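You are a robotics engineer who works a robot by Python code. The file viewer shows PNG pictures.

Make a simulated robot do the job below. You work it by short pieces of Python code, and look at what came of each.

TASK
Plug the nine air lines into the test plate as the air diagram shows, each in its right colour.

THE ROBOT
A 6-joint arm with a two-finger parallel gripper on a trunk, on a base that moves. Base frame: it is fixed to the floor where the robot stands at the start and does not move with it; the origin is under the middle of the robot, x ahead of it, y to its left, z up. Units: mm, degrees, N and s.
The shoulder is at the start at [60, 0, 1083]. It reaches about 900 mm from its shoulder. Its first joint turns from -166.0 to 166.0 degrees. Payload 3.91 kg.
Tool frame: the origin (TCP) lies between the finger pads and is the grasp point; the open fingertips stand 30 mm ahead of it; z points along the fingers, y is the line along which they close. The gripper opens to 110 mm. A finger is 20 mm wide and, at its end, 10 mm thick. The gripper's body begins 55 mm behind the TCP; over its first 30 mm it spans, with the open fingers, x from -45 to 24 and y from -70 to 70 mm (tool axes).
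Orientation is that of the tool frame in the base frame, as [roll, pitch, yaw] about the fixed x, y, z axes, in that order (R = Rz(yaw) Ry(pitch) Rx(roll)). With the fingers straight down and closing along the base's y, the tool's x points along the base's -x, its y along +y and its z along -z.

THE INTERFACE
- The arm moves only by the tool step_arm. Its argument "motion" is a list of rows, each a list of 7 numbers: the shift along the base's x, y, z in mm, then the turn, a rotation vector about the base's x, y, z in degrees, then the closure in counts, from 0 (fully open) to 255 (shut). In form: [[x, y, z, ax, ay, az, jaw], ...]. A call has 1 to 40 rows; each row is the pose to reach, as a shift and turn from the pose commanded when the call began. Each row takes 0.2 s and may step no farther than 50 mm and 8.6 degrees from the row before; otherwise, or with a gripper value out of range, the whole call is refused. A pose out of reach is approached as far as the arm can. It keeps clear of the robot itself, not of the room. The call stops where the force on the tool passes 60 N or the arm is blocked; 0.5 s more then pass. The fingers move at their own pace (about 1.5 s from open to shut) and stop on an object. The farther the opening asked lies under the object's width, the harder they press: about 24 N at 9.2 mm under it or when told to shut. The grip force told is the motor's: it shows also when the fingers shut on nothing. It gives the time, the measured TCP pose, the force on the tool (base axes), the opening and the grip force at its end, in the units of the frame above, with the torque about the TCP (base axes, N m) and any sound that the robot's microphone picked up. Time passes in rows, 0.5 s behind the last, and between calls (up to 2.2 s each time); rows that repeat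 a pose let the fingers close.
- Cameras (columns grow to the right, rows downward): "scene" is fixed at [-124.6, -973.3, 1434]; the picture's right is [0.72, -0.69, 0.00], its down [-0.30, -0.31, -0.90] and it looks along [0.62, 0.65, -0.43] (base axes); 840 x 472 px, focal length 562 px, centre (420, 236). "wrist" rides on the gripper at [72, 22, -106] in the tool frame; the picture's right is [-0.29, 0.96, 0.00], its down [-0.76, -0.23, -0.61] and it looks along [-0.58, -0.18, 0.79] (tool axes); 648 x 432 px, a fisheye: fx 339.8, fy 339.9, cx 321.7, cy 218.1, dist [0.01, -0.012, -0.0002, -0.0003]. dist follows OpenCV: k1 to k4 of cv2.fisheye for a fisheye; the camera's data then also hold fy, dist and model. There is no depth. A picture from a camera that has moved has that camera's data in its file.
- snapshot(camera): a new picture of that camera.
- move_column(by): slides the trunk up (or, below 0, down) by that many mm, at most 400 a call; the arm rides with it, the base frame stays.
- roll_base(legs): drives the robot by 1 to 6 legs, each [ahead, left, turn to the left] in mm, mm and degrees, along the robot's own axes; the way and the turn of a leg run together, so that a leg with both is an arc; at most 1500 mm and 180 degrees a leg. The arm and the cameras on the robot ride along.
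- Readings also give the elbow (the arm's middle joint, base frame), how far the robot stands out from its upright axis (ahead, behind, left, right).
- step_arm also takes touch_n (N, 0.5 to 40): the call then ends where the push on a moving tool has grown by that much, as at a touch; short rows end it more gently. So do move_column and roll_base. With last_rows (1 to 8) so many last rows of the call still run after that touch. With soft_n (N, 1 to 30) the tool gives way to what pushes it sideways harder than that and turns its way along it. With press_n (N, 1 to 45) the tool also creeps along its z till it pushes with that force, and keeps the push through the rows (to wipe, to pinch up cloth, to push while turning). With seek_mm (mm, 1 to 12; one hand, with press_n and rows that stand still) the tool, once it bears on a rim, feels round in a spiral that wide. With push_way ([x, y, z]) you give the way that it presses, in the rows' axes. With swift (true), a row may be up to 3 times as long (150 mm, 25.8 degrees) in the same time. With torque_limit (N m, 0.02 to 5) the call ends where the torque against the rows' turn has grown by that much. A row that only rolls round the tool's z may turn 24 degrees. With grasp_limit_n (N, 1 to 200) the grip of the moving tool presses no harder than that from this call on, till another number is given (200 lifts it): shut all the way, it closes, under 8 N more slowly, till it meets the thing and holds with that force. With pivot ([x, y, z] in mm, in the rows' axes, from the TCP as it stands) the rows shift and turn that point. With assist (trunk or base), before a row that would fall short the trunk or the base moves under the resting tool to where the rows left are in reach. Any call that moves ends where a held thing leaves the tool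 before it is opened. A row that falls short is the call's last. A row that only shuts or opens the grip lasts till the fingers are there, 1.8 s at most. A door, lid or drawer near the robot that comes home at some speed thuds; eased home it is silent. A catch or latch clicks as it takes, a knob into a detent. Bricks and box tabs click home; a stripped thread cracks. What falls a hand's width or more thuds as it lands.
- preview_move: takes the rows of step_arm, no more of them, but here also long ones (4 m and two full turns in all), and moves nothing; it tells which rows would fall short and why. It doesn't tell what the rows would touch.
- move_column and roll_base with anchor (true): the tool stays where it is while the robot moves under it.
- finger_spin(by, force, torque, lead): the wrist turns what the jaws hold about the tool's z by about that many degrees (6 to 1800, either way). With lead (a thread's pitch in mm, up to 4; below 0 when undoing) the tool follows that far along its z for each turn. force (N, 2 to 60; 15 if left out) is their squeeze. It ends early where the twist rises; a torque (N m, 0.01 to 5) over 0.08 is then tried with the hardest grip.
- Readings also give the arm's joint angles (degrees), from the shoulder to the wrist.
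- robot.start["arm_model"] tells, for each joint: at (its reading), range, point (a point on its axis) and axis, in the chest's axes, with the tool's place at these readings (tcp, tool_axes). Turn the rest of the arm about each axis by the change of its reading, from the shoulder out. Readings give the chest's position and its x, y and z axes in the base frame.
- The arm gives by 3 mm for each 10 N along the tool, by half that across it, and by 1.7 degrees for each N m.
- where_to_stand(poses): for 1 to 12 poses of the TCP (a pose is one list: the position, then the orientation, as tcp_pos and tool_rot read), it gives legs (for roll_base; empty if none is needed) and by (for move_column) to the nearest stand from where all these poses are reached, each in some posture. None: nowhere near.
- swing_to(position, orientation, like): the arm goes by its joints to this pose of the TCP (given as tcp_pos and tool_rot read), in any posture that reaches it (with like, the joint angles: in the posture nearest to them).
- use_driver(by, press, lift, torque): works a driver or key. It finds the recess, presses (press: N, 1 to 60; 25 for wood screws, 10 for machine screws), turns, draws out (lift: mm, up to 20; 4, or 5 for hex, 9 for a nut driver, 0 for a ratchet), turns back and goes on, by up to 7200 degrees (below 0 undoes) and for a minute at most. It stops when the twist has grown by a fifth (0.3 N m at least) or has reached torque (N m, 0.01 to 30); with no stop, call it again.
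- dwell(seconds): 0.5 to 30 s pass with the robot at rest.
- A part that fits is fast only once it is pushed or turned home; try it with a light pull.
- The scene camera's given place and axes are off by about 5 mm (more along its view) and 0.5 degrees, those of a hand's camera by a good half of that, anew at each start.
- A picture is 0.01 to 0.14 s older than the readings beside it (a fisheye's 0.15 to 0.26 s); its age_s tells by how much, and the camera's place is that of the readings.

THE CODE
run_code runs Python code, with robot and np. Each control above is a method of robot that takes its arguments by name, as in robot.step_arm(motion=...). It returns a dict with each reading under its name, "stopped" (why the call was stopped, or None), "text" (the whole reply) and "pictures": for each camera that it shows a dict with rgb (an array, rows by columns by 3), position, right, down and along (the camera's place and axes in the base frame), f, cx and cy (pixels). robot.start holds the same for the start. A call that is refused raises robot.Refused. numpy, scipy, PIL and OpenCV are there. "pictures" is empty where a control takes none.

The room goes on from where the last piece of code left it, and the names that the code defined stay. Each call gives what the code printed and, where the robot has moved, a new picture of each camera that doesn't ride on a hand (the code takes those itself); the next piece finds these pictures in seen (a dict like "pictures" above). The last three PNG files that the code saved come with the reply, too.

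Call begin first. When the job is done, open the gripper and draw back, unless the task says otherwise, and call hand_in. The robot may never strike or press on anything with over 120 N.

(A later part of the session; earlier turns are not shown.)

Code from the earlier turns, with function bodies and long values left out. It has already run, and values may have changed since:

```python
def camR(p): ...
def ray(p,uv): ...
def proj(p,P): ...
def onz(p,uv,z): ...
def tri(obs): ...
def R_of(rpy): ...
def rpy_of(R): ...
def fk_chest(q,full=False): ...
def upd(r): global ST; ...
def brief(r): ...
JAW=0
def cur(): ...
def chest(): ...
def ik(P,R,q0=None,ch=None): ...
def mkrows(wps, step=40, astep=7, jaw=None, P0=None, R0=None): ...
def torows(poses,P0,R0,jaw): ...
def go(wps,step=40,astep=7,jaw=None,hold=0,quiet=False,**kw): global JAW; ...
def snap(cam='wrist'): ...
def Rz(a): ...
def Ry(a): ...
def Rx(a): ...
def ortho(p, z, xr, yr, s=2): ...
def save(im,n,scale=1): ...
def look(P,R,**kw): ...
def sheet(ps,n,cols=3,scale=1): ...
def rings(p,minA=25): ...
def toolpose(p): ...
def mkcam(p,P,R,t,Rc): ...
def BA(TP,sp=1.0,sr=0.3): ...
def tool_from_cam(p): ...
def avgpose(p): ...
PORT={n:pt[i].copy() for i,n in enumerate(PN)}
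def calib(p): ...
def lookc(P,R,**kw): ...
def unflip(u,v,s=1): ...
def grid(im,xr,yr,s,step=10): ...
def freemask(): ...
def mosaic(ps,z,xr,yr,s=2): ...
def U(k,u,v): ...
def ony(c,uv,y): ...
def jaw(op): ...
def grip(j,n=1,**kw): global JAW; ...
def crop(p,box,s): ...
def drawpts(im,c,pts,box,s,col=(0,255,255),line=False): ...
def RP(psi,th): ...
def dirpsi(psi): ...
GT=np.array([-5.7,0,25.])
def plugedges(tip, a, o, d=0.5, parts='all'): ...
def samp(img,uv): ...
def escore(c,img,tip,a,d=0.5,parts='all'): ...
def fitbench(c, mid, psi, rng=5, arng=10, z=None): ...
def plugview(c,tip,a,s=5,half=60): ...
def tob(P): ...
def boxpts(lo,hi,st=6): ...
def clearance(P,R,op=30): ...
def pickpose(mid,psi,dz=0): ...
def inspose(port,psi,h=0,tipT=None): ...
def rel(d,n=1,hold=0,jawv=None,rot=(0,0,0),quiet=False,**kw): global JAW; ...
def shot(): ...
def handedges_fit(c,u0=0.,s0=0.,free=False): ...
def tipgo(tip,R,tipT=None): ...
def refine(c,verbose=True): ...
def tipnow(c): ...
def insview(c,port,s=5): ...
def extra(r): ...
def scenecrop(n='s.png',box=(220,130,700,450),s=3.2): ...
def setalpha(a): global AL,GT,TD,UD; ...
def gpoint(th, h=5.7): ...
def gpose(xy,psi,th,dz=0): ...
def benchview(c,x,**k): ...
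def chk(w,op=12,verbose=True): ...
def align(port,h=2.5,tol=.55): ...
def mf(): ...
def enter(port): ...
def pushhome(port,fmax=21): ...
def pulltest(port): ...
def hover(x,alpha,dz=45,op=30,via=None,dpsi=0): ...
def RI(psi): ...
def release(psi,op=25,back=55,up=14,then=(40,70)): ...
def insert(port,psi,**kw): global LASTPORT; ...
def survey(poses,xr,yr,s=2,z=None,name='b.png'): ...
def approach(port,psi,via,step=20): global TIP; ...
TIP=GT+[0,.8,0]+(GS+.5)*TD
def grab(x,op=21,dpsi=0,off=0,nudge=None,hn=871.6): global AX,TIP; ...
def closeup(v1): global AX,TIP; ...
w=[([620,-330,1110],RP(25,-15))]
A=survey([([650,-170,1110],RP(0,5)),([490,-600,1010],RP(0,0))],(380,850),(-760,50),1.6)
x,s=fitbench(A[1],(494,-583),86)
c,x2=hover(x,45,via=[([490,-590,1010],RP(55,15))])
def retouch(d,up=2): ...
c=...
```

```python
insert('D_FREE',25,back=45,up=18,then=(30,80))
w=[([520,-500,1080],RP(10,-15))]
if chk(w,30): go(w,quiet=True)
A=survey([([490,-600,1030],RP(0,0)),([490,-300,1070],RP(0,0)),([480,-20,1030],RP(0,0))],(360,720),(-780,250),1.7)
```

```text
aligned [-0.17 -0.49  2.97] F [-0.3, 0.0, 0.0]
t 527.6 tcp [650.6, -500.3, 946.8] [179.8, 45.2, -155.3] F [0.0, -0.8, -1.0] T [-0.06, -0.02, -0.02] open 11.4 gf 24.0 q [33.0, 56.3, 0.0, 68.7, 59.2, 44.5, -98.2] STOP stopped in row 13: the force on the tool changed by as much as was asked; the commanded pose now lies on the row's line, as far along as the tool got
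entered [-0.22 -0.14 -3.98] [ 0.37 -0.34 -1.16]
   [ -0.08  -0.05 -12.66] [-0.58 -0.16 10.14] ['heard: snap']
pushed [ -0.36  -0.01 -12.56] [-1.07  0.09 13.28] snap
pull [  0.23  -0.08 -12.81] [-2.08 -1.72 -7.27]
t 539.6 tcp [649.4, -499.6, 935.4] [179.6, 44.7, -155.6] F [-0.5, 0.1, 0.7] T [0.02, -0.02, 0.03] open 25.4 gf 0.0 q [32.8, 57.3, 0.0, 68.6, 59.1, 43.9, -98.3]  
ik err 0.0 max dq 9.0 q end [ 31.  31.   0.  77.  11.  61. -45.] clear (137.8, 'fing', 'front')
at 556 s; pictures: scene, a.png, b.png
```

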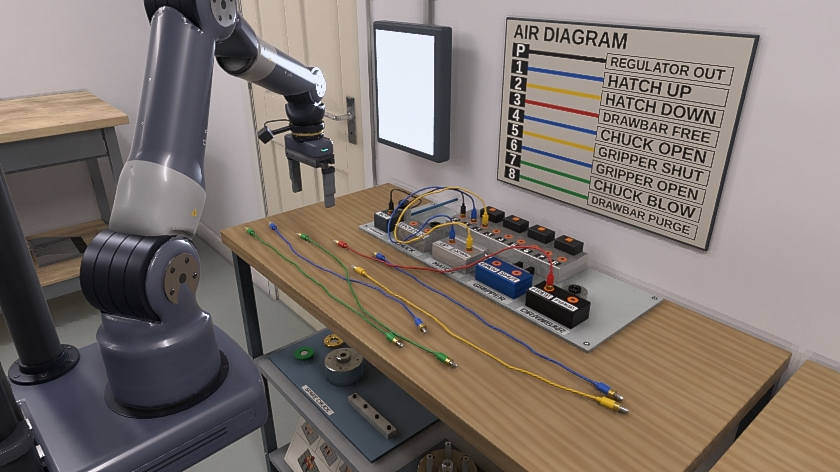

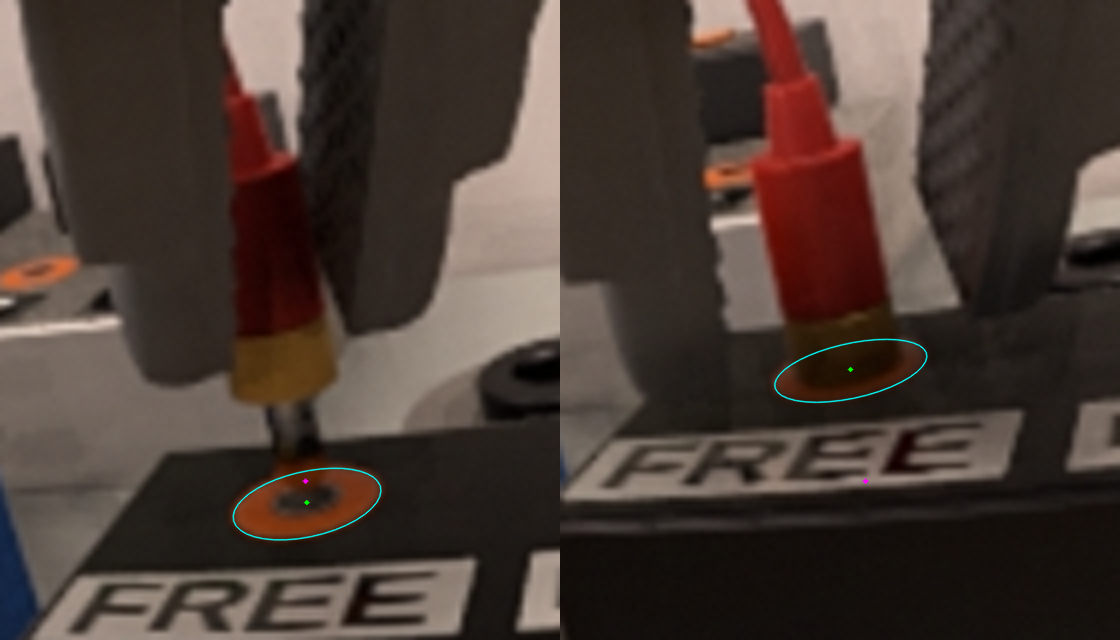

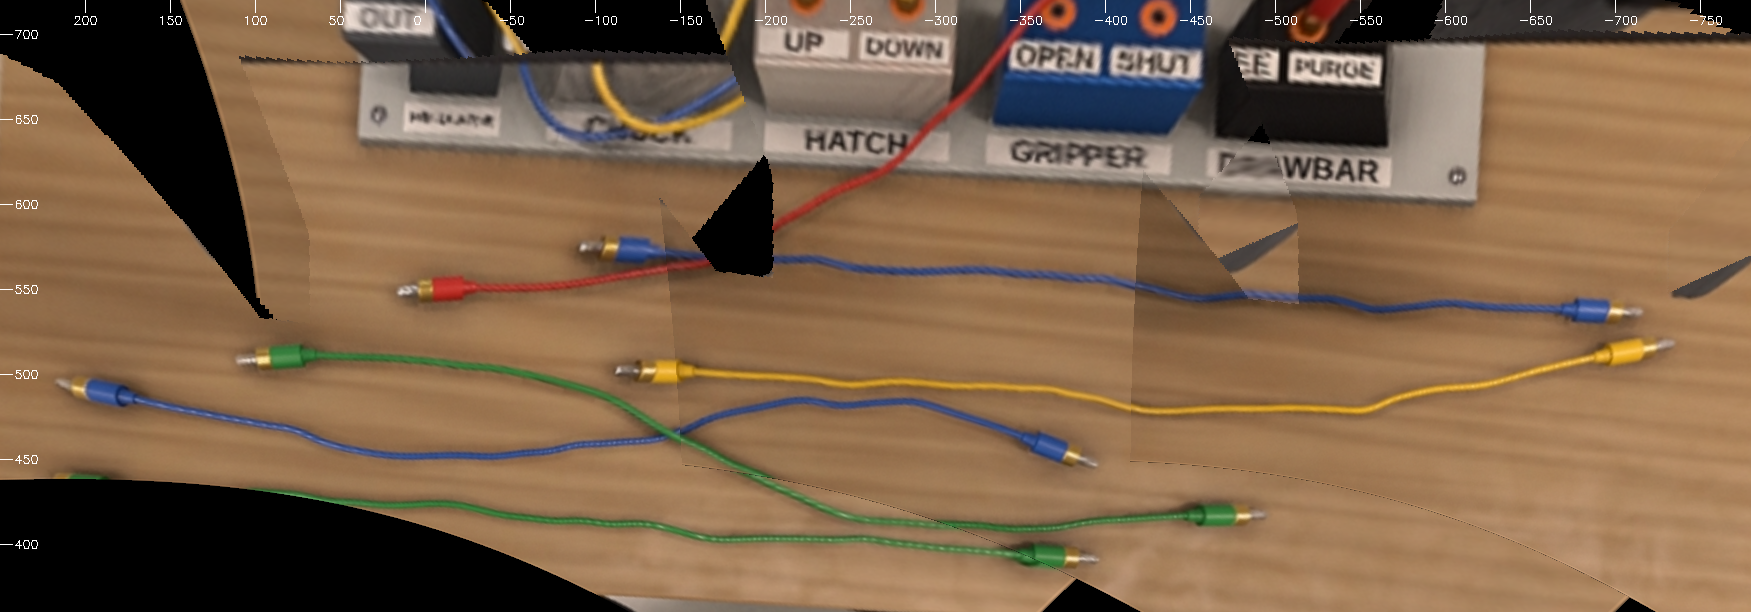

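```python
x,s=fitbench(A[2],(550,-13),-88);print(x,s)
c,x2=hover(x,40,via=[([510,-20,1030],RP(-60,15))])
c=grab(x2)
w=[tipgo([520,-40,960],RP(-80,45)),tipgo([380,-220,990],RP(-40,20)),tipgo([290,-480,990],RP(0,15)),tipgo([290,-700,980],RP(30,15))]
if chk(w):
    go(w,step=22,astep=5,hold=4);upd(robot.dwell(seconds=8));print(mf());s1=snap('scene')
    w=[tipgo([400,-480,1000],RP(65,25)),tipgo([500,-260,1010],RP(85,35))]
    if chk(w):
        go(w,step=20,astep=5,hold=4);s2=snap('scene')
        save(np.hstack([s1['rgb'][160:400,330:600],s2['rgb'][160:400,330:600]]),'b.png',2.8)
```

```text
[550.16 -12.87 -87.66] 5.379669456144572
ik err 0.0 max dq 6.0 q end [-9. 54.  0. 79. 62. 60. 57.] clear (46.3, 'body', 'front')
hover fit [551.28 -12.01 -87.81] 6.967801713395528
clear [(17.6, 'fing', 'bench'), (28.1, 'body', 'plate'), (29.3, 'body', 'bench')]
touch at [550.76 -15.38 866.18] [0.64 0.01 0.05] True
t 570.6 tcp [551.8, -31.1, 887.6] [-179.7, -50.1, 92.0] F [0.1, 0.1, 0.2] T [0.02, -0.01, 0.02] open 11.5 gf 24.1 q [-8.7, 60.2, 0.0, 77.9, 64.5, 57.7, 51.8]  
in hand [ 0.94  0.51  0.    0.   -1.27] 7.061603518306797 open 11.5
ik err 0.0 max dq 7.0 q end [ 53.  38.   0.  76. -16.  69. -77.] clear (55.2, 'body', 'front')
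t 582.0 tcp [313.9, -686.1, 1025.5] [-179.9, -14.8, -150.3] F [0.2, -0.5, -0.3] T [0.0, 0.0, -0.04] open 11.5 gf 24.3 q [52.9, 37.9, 0.0, 76.0, -15.8, 68.7, -76.5]  
[-0.05  0.07 -0.21]
ik err 0.0 max dq 5.0 q end [-20.  37.   0.  80. -32.  81. -55.] clear (159.6, 'fing', 'bench')
t 596.9 tcp [504.9, -218.7, 1043.8] [-180.0, -35.2, -95.0] F [-1.3, 0.2, -0.8] T [-0.01, 0.0, 0.0] open 11.5 gf 23.7 q [-19.8, 37.1, 0.0, 79.9, -32.0, 80.8, -55.0]
at 597 s; pictures: scene, a.png, b.png
```

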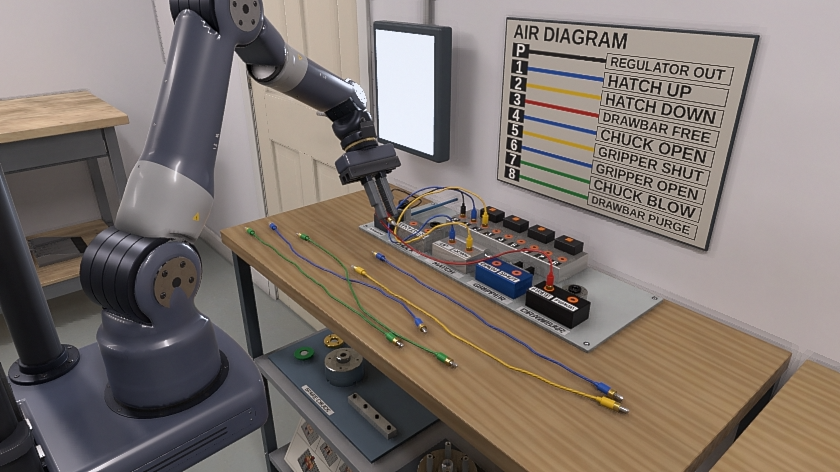

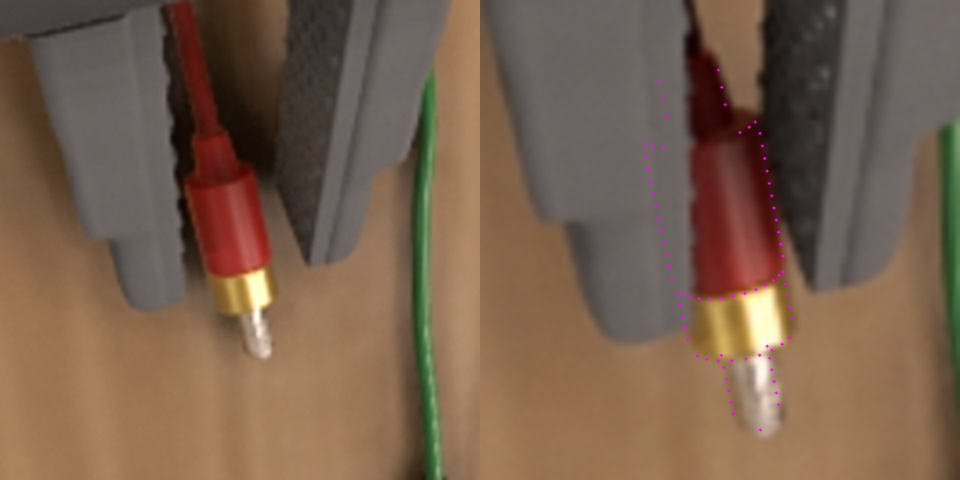

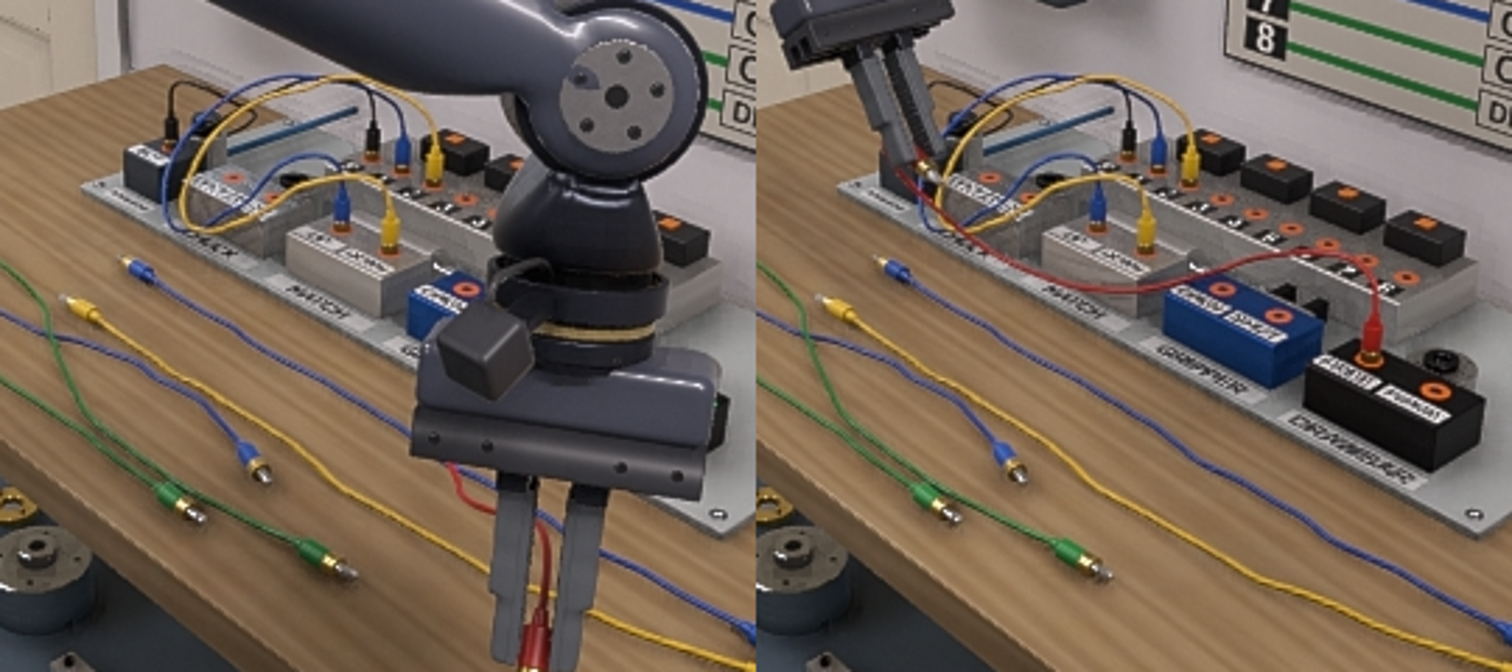

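```python
w=[tipgo([600,-330,1030],RP(95,35)),tipgo([690,-350,1030],RP(100,35))]
if chk(w):
    go(w,step=20,astep=5,hold=4);c=shot();sheet([c],'a.png',1,1.2);scenecrop(box=(330,130,600,340),s=3.2)
```

```text
ik err 0.0 max dq 8.0 q end [ -7.  55.   0.  44. -35.  81. -87.] clear (135.7, 'body', 'board')
t 599.9 tcp [682.0, -311.4, 1062.6] [179.9, -35.2, -80.0] F [-1.0, 0.0, -0.5] T [-0.01, -0.01, 0.0] open 11.5 gf 23.7 q [-6.6, 54.6, 0.0, 45.3, -35.8, 80.0, -87.1]
at 600 s; pictures: scene, a.png, s.png
```

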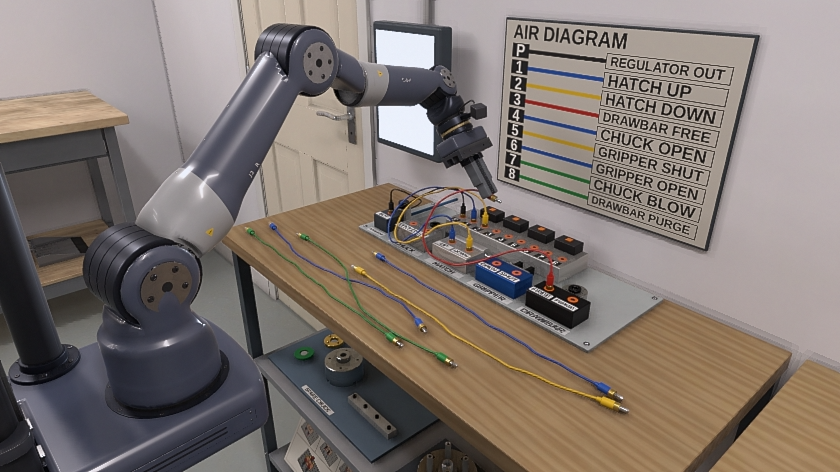

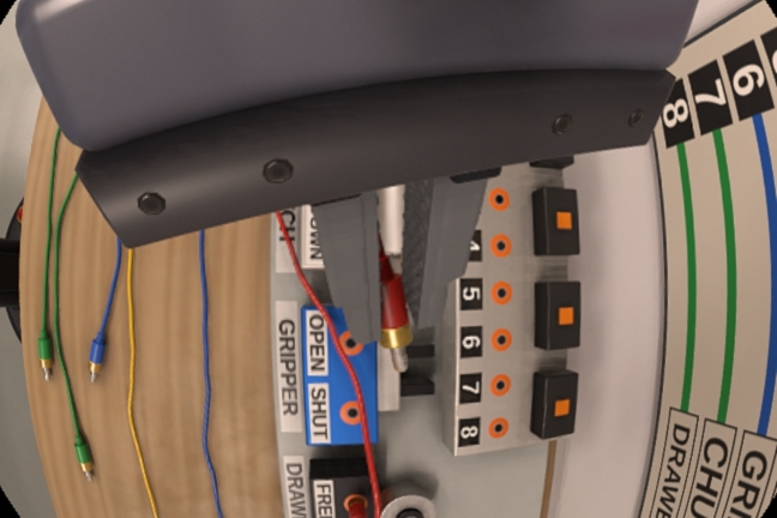

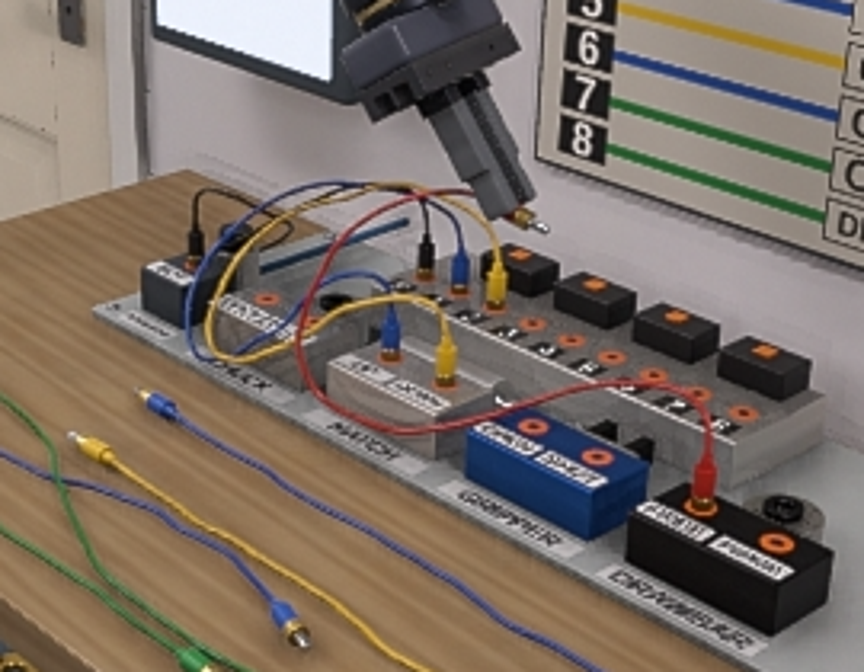

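```python
c=approach('3',48,[tipgo([700,-320,1035],RP(75,0)),tipgo([730,-290,1020],RI(50)),tipgo([785,-265,985],RI(48))])
sheet([c],'a.png',1,1.2);scenecrop(box=(330,150,600,340),s=3.5)
```

```text
ik err 0.0 max dq 6.0 q end [ 10.  69.   0.  36.  40.  58. -75.] clear (39.4, 'fing', 'valves')
rings ['3', 'C_OPEN', '4', '5', '6'] dpose [-0.38  0.55  0.24 -0.02 -0.    0.09] res 0.13
over 3 [ 1.5   0.34 13.61] hand [ 0.71  0.35  0.    0.   -0.41] 5.606794529188762 F [ 0.02  0.17 -0.3 ]
at 608 s; pictures: scene, a.png, s.png
```

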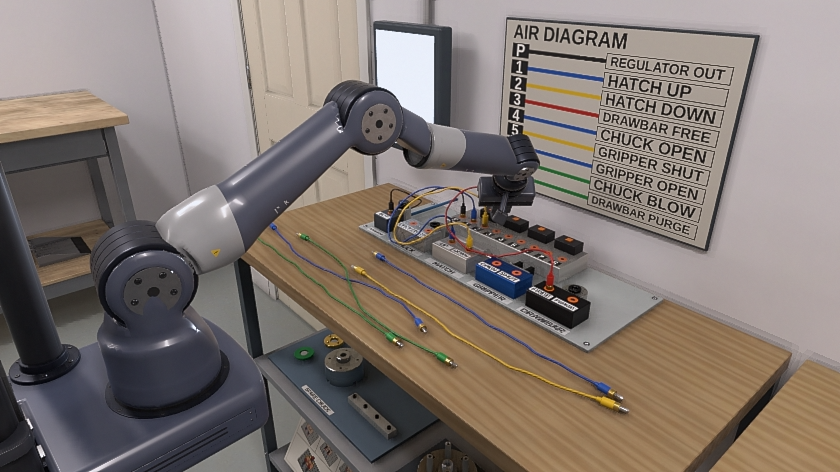

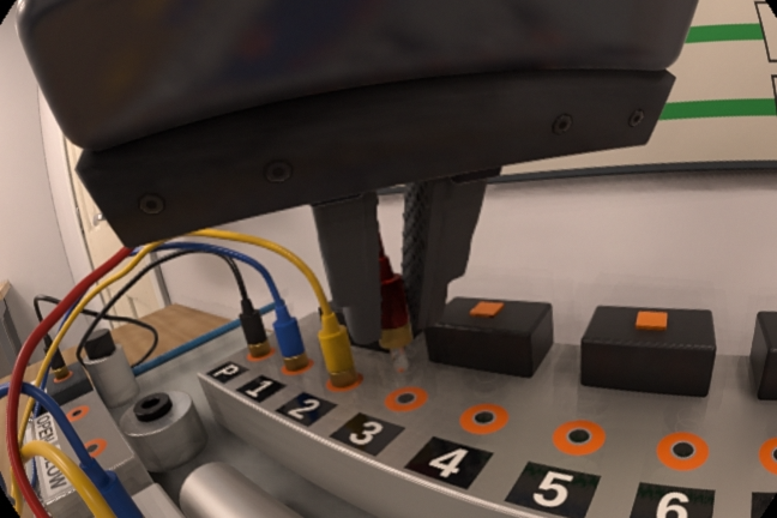

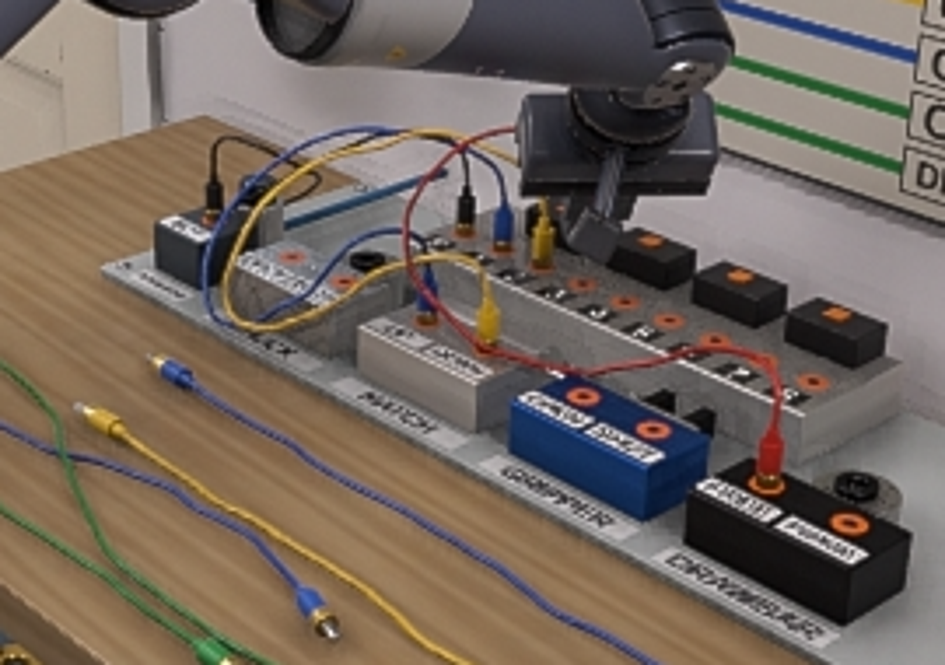

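```python
TIP[1]=.55
insert('3',48,back=38,up=28,then=(25,80))
w=[([620,-360,1120],RP(25,-15))]
if chk(w,30): go(w,quiet=True)
B1=refine(lookc([680,-400,1100],RP(0,5),jaw=0),False)
B2=refine(lookc([690,-150,1100],RP(0,5),jaw=0),False)
sheet([B2,B1],'b.png',2,1.4)
scenecrop(box=(330,150,600,340),s=3.5)
```

```text
aligned [ 0.03 -0.17  3.46] F [0.1, -0.4, -0.3]
t 613.1 tcp [783.1, -276.8, 947.6] [-179.8, 40.3, -131.9] F [1.1, -0.4, -2.5] T [-0.09, -0.02, -0.03] open 11.5 gf 24.1 q [9.9, 69.8, 0.0, 38.0, 41.3, 55.7, -76.8] STOP stopped in row 13: the force on the tool changed by as much as was asked; the commanded pose now lies on the row's line, as far along as the tool got
entered [-0.09 -0.16 -4.47] [ 1.92 -1.04 -3.64]
   [ -0.13  -0.09 -11.06] [-0.9   0.15 10.1 ] ['heard: snap']
pushed [ -0.12  -0.03 -12.73] [-2.88 -0.77 13.77] snap
pull [ -0.4   -0.02 -12.54] [ 2.77 -1.13 -5.44]
t 628.7 tcp [782.6, -277.8, 940.3] [-179.7, 40.0, -132.0] F [0.1, -1.0, -0.3] T [0.0, 0.03, -0.01] open 24.8 gf 0.0 q [9.8, 70.4, 0.0, 38.1, 41.3, 55.1, -77.2]  
ik err 0.0 max dq 6.0 q end [ 13.  37.   0.  61.  10.  71. -40.] clear (107.5, 'body', 'board')
at 642 s; pictures: scene, a.png, b.png, s.png
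```

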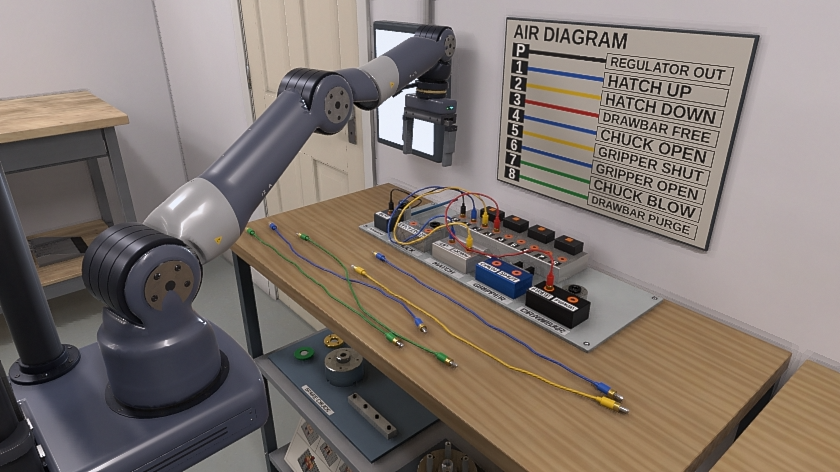

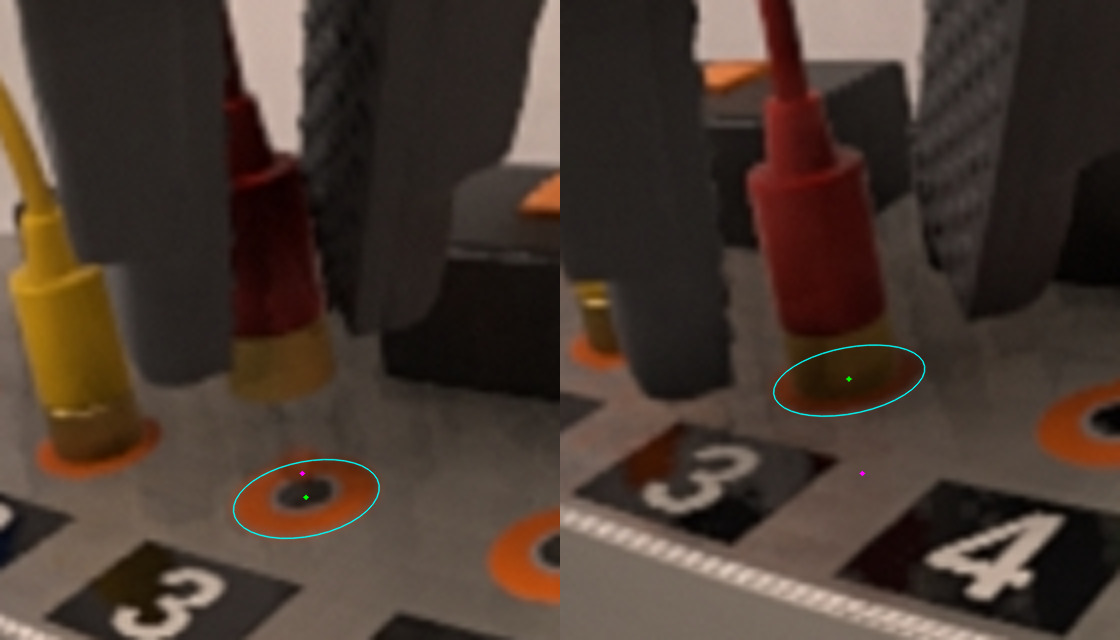

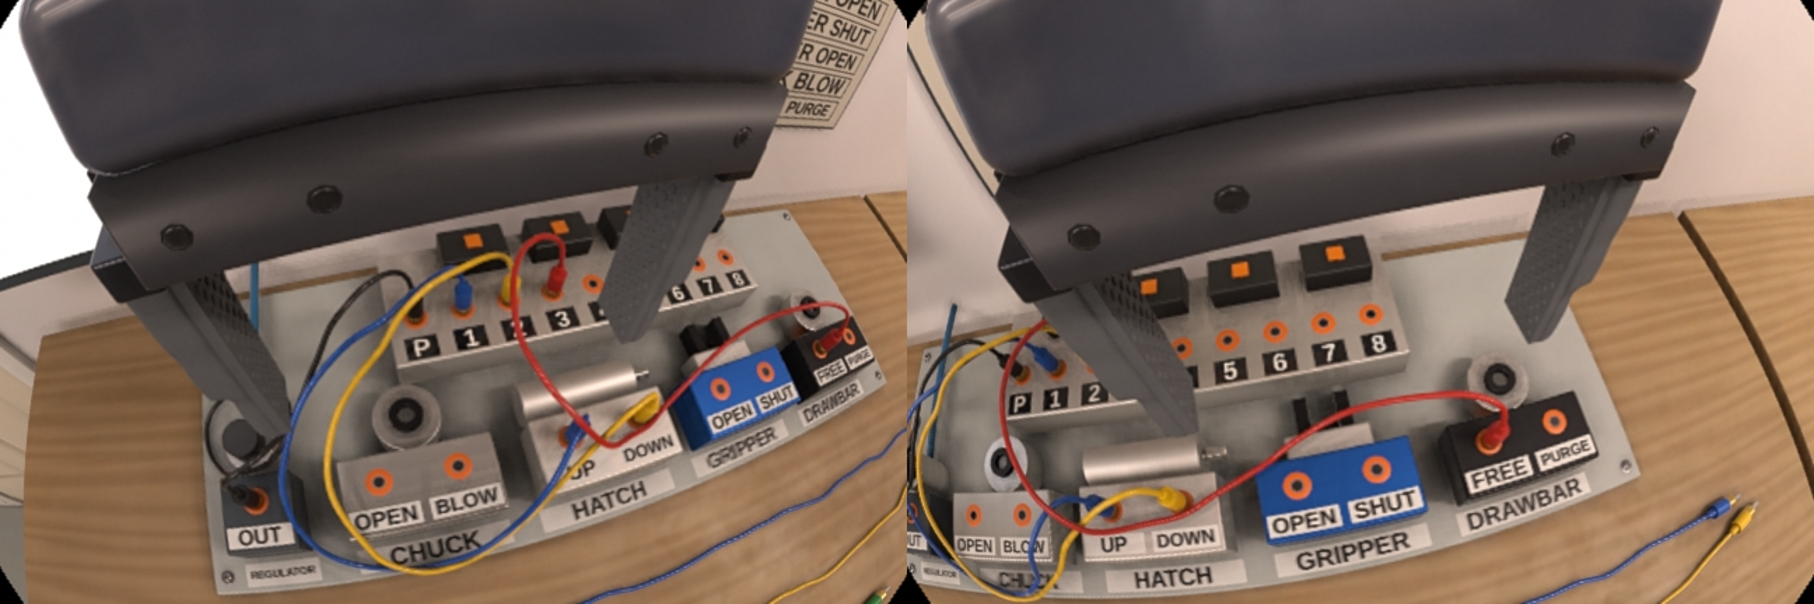

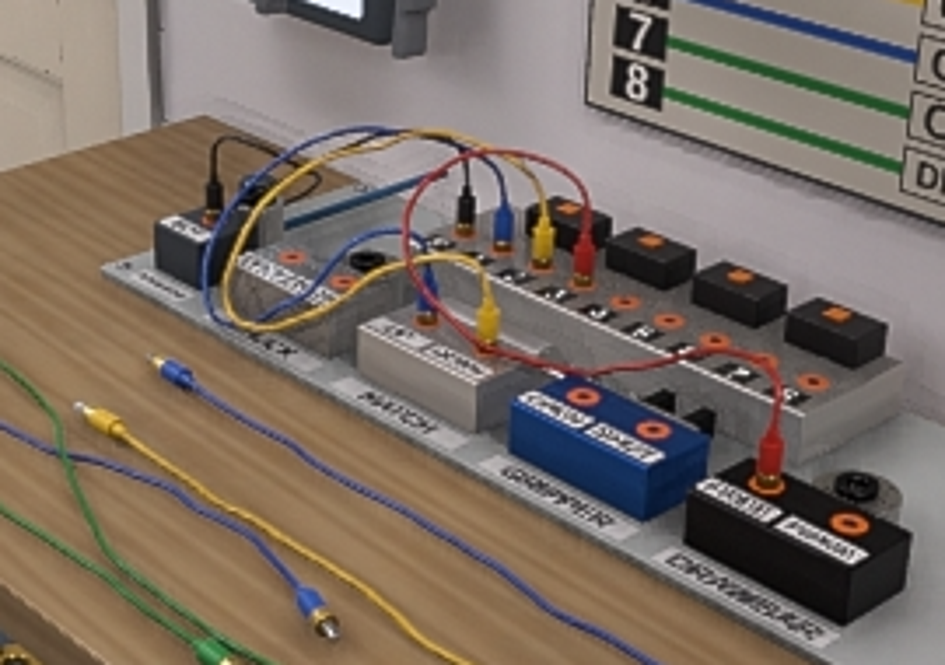

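```python
def drop(xy,psi,via=None,op=24):
    P,R=pickpose((xy[0],xy[1]),psi,8)
    w=(via or [])+[(P+[0,0,20],R),(P,R)]
    if not chk(w): raise Exception('path')
    go(w,step=18,astep=5,hold=2,quiet=True)
    r=upd(robot.step_arm(motion=[[0,0,-.7*i,0,0,0,JAW] for i in range(1,19)],touch_n=3))
    P,R=cur();print('down at',P+R@GT,bool(r['stopped']))
    rel([0,0,1],quiet=True);grip(jaw(op),3);rel([0,0,50],n=5,hold=1,quiet=True)
w=[([540,-120,1080],RP(-50,10))]
if chk(w,110): go(w,quiet=True)
x,s=fitbench(A[1],(574,-122),-92);print(x,s)
c,x2=hover(x,55,dpsi=-5)
sheet([c],'b.png',1,1)
c=grab(x2,dpsi=-5,op=22)
drop((570,170),-90)
A=survey([([520,100,1030],RP(-20,0)),([500,-350,1070],RP(0,0))],(360,720),(-780,250),1.7)
```

```text
ik err 0.0 max dq 12.0 q end [-13.  37.   0.  66.   9.  81.  62.] clear (107.1, 'wrist', 'monitor')
[ 574.06 -119.31  -94.58] 5.37589193888439
ik err 0.0 max dq 4.0 q end [-2. 49.  0. 81. 46. 52. 72.] clear (56.8, 'body', 'front')
hover fit [ 574.18 -119.58  -94.94] 7.049319363602109
clear [(22.0, 'fing', 'bench'), (24.2, 'body', 'front'), (39.8, 'fing', 'plate')]
touch at [ 574.08 -122.54  867.33] [-0.19 -0.25 -0.07] True
t 655.2 tcp [572.2, -134.7, 892.4] [-179.7, -35.2, 79.7] F [0.9, 0.3, -0.6] T [0.0, -0.01, -0.01] open 11.7 gf 24.1 q [-1.6, 54.1, 0.0, 81.5, 49.2, 48.2, 66.8]  
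in hand [0.9  0.25 0.   0.   2.18] 7.073871838792358 open 11.8
ik err 0.0 max dq 5.0 q end [-31.  65.   0.  55.  41.  48.  96.] clear (30.0, 'fing', 'bench')
down at [569.21 169.58 865.53] True
t 666.8 tcp [569.5, 157.6, 891.6] [179.9, -35.0, 89.8] F [-0.9, 0.3, -0.1] T [0.01, 0.02, -0.01] open 24.7 gf 0.0 q [-30.9, 65.7, 0.0, 55.5, 42.1, 47.2, 94.8]
at 676 s; pictures: scene, a.png, b.png
```

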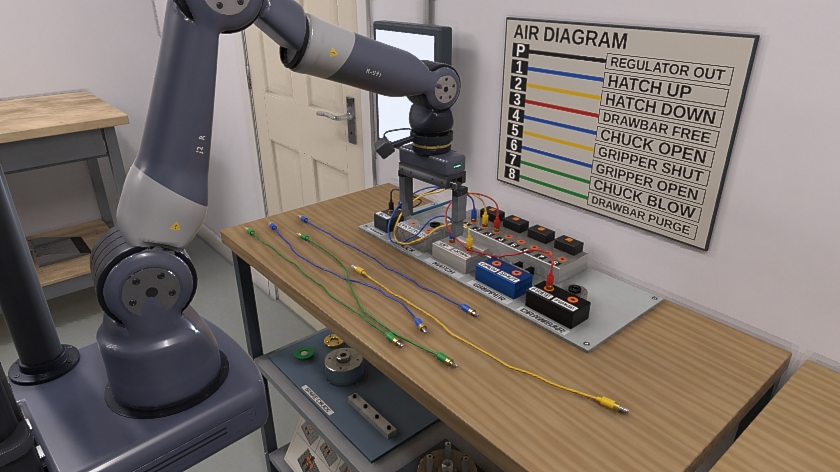

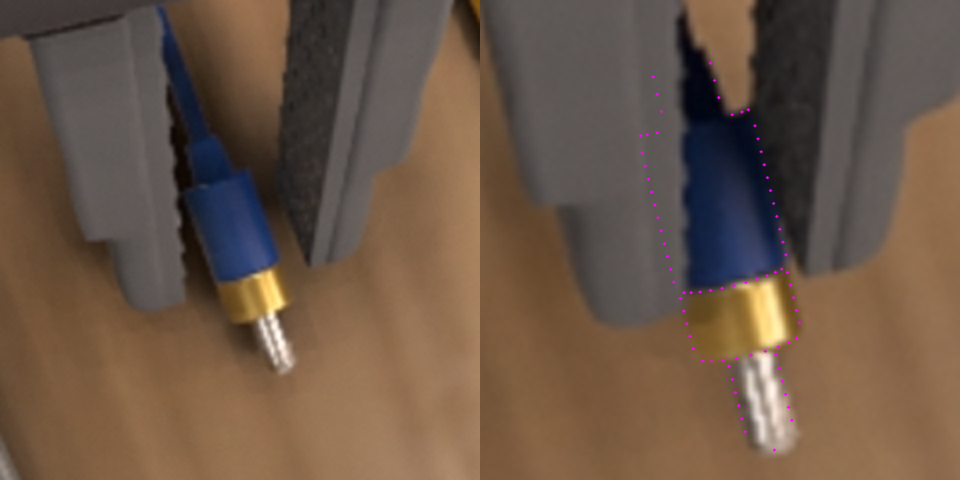

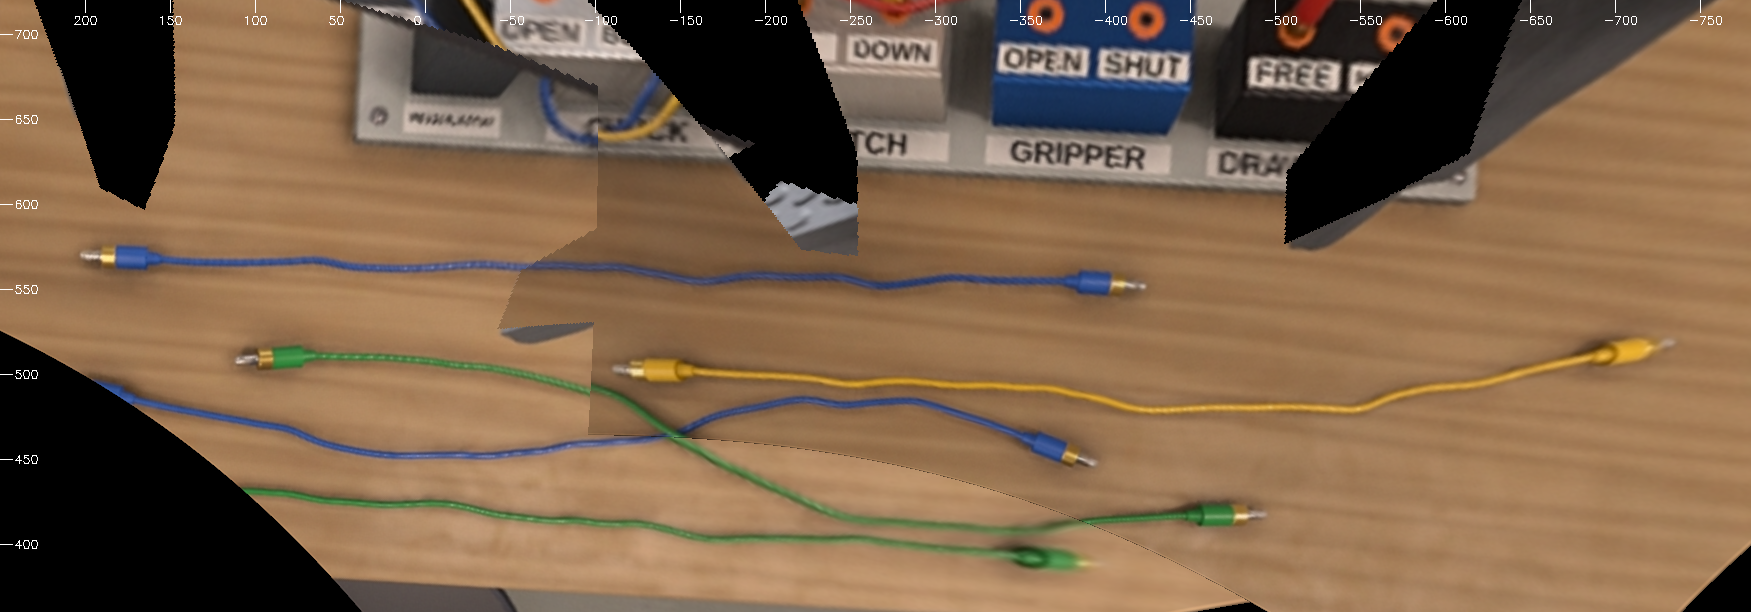

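```python
x,s=fitbench(A[1],(555,-393),85);print(x,s)
c,x2=hover(x,40,via=[([530,-390,1040],RP(55,15))])
c=grab(x2)
c=approach('4',48,[tipgo([555,-400,980],RP(85,45)),tipgo([590,-360,1080],RP(75,5)),tipgo([720,-320,1080],RI(50)),tipgo([790,-300,1010],RI(48))])
sheet([c],'b.png',1,1.2);scenecrop(box=(280,130,600,340),s=3)
```

```text
[ 553.68 -392.81   83.83] 5.221763948055752
ik err 0.0 max dq 5.0 q end [ -5.  56.   0.  76. -52.  71. -50.] clear (33.3, 'body', 'front')
hover fit [ 553.82 -392.89   85.17] 6.402055714954114
clear [(15.0, 'body', 'front'), (17.6, 'fing', 'bench'), (24.9, 'upper', 'front')]
touch at [ 554.4  -391.96  866.15] [-0.39  0.   -0.22] True
t 689.2 tcp [554.5, -375.4, 887.9] [-179.8, -50.0, -95.1] F [0.3, 0.1, -0.1] T [0.01, -0.01, 0.03] open 11.9 gf 24.0 q [-5.1, 60.7, 0.0, 76.4, -54.7, 67.6, -46.3]  
in hand [-0.17  0.81  0.    0.   -0.44] 6.318961220224195 open 11.9
ik err 0.0 max dq 6.0 q end [ 13.  70.   0.  35.  40.  60. -77.] clear (38.6, 'fing', 'valves')
rings ['4', '5', '6', '7'] dpose [-0.11 -1.02  0.38 -0.01  0.    0.01] res 0.09
over 4 [ 0.74 -2.76 13.29] hand [0.05 0.81 0.   0.   0.46] 6.037216865910161 F [ 0.42  0.13 -0.33]
at 700 s; pictures: scene, a.png, b.png, s.png
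```

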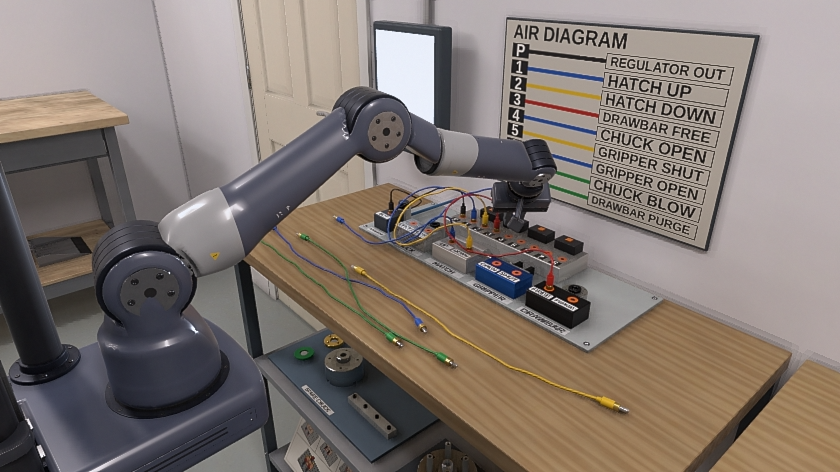

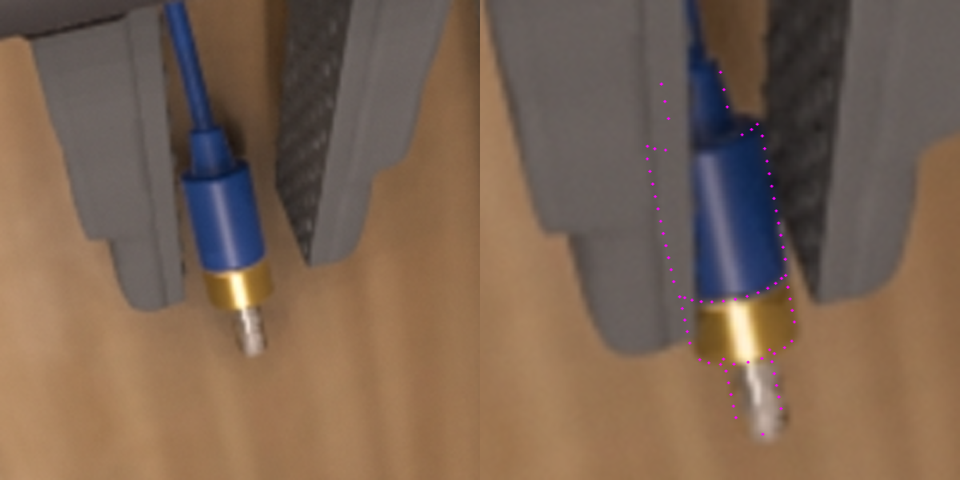

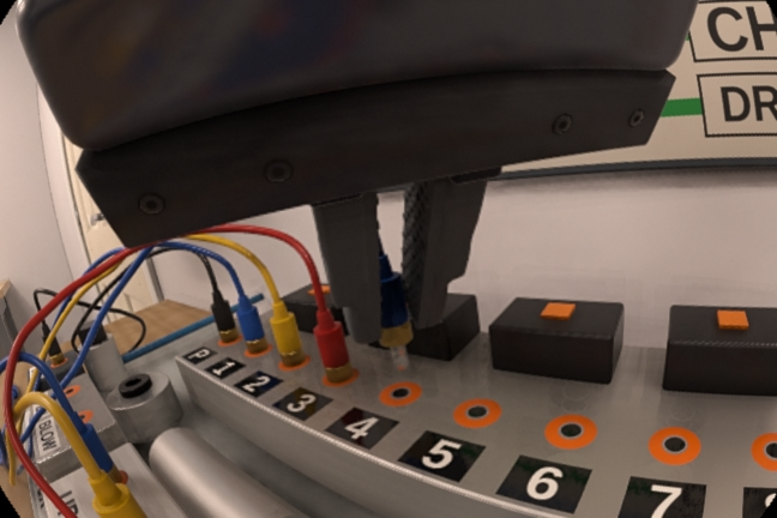

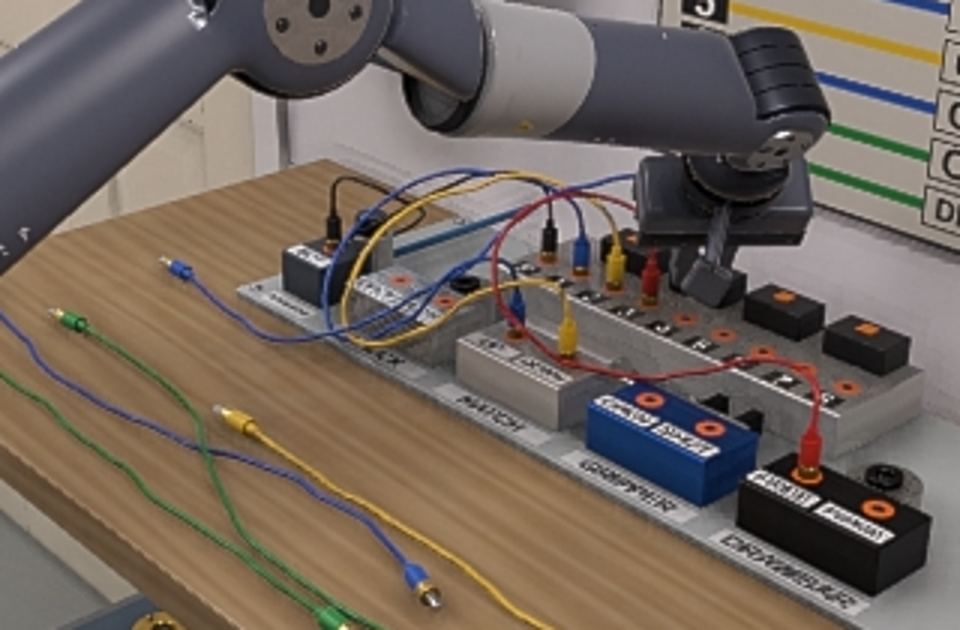

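```python
insert('4',48,back=36,up=30,then=(22,85))
w=[([620,-360,1130],RP(25,-15))]
if chk(w,30): go(w,quiet=True)
B2=refine(lookc([670,-150,1120],RP(0,5),jaw=0),False)
A=survey([([560,80,1050],RP(-20,0))],(450,760),(-150,250),1.7,name='c.png')
sheet([B2,A[0]],'b.png',2,1.4)
```

```text
aligned [-0.06  0.08  2.09] F [-0.1, 0.8, 0.0]
t 707.7 tcp [781.5, -315.5, 946.6] [179.8, 39.8, -132.3] F [-0.5, -1.0, 0.0] T [-0.1, 0.08, 0.0] open 11.9 gf 24.4 q [13.1, 71.1, 0.0, 34.9, 40.7, 59.4, -77.8] STOP stopped in row 12: the force on the tool changed by as much as was asked; the commanded pose now lies on the row's line, as far along as the tool got
entered [-0.47 -0.31 -3.49] [-0.65 -2.36 -0.28]
   [  0.04  -0.23 -12.27] [-2.27 -1.06  9.83] ['heard: snap']
pushed [ -0.22  -0.13 -12.11] [-2.55 -1.39 14.99] snap
pull [ -0.27  -0.19 -12.09] [-0.81 -2.24 -5.37]
t 722.6 tcp [781.1, -315.2, 939.4] [179.8, 39.6, -132.1] F [0.3, -0.2, -0.1] T [-0.04, 0.01, 0.02] open 24.9 gf 0.1 q [13.0, 71.9, 0.0, 34.7, 40.7, 59.1, -78.2]  
ik err 0.0 max dq 7.0 q end [ 13.  36.   0.  60.  10.  72. -40.] clear (105.2, 'body', 'board')
at 737 s; pictures: scene, a.png, c.png, b.png
```

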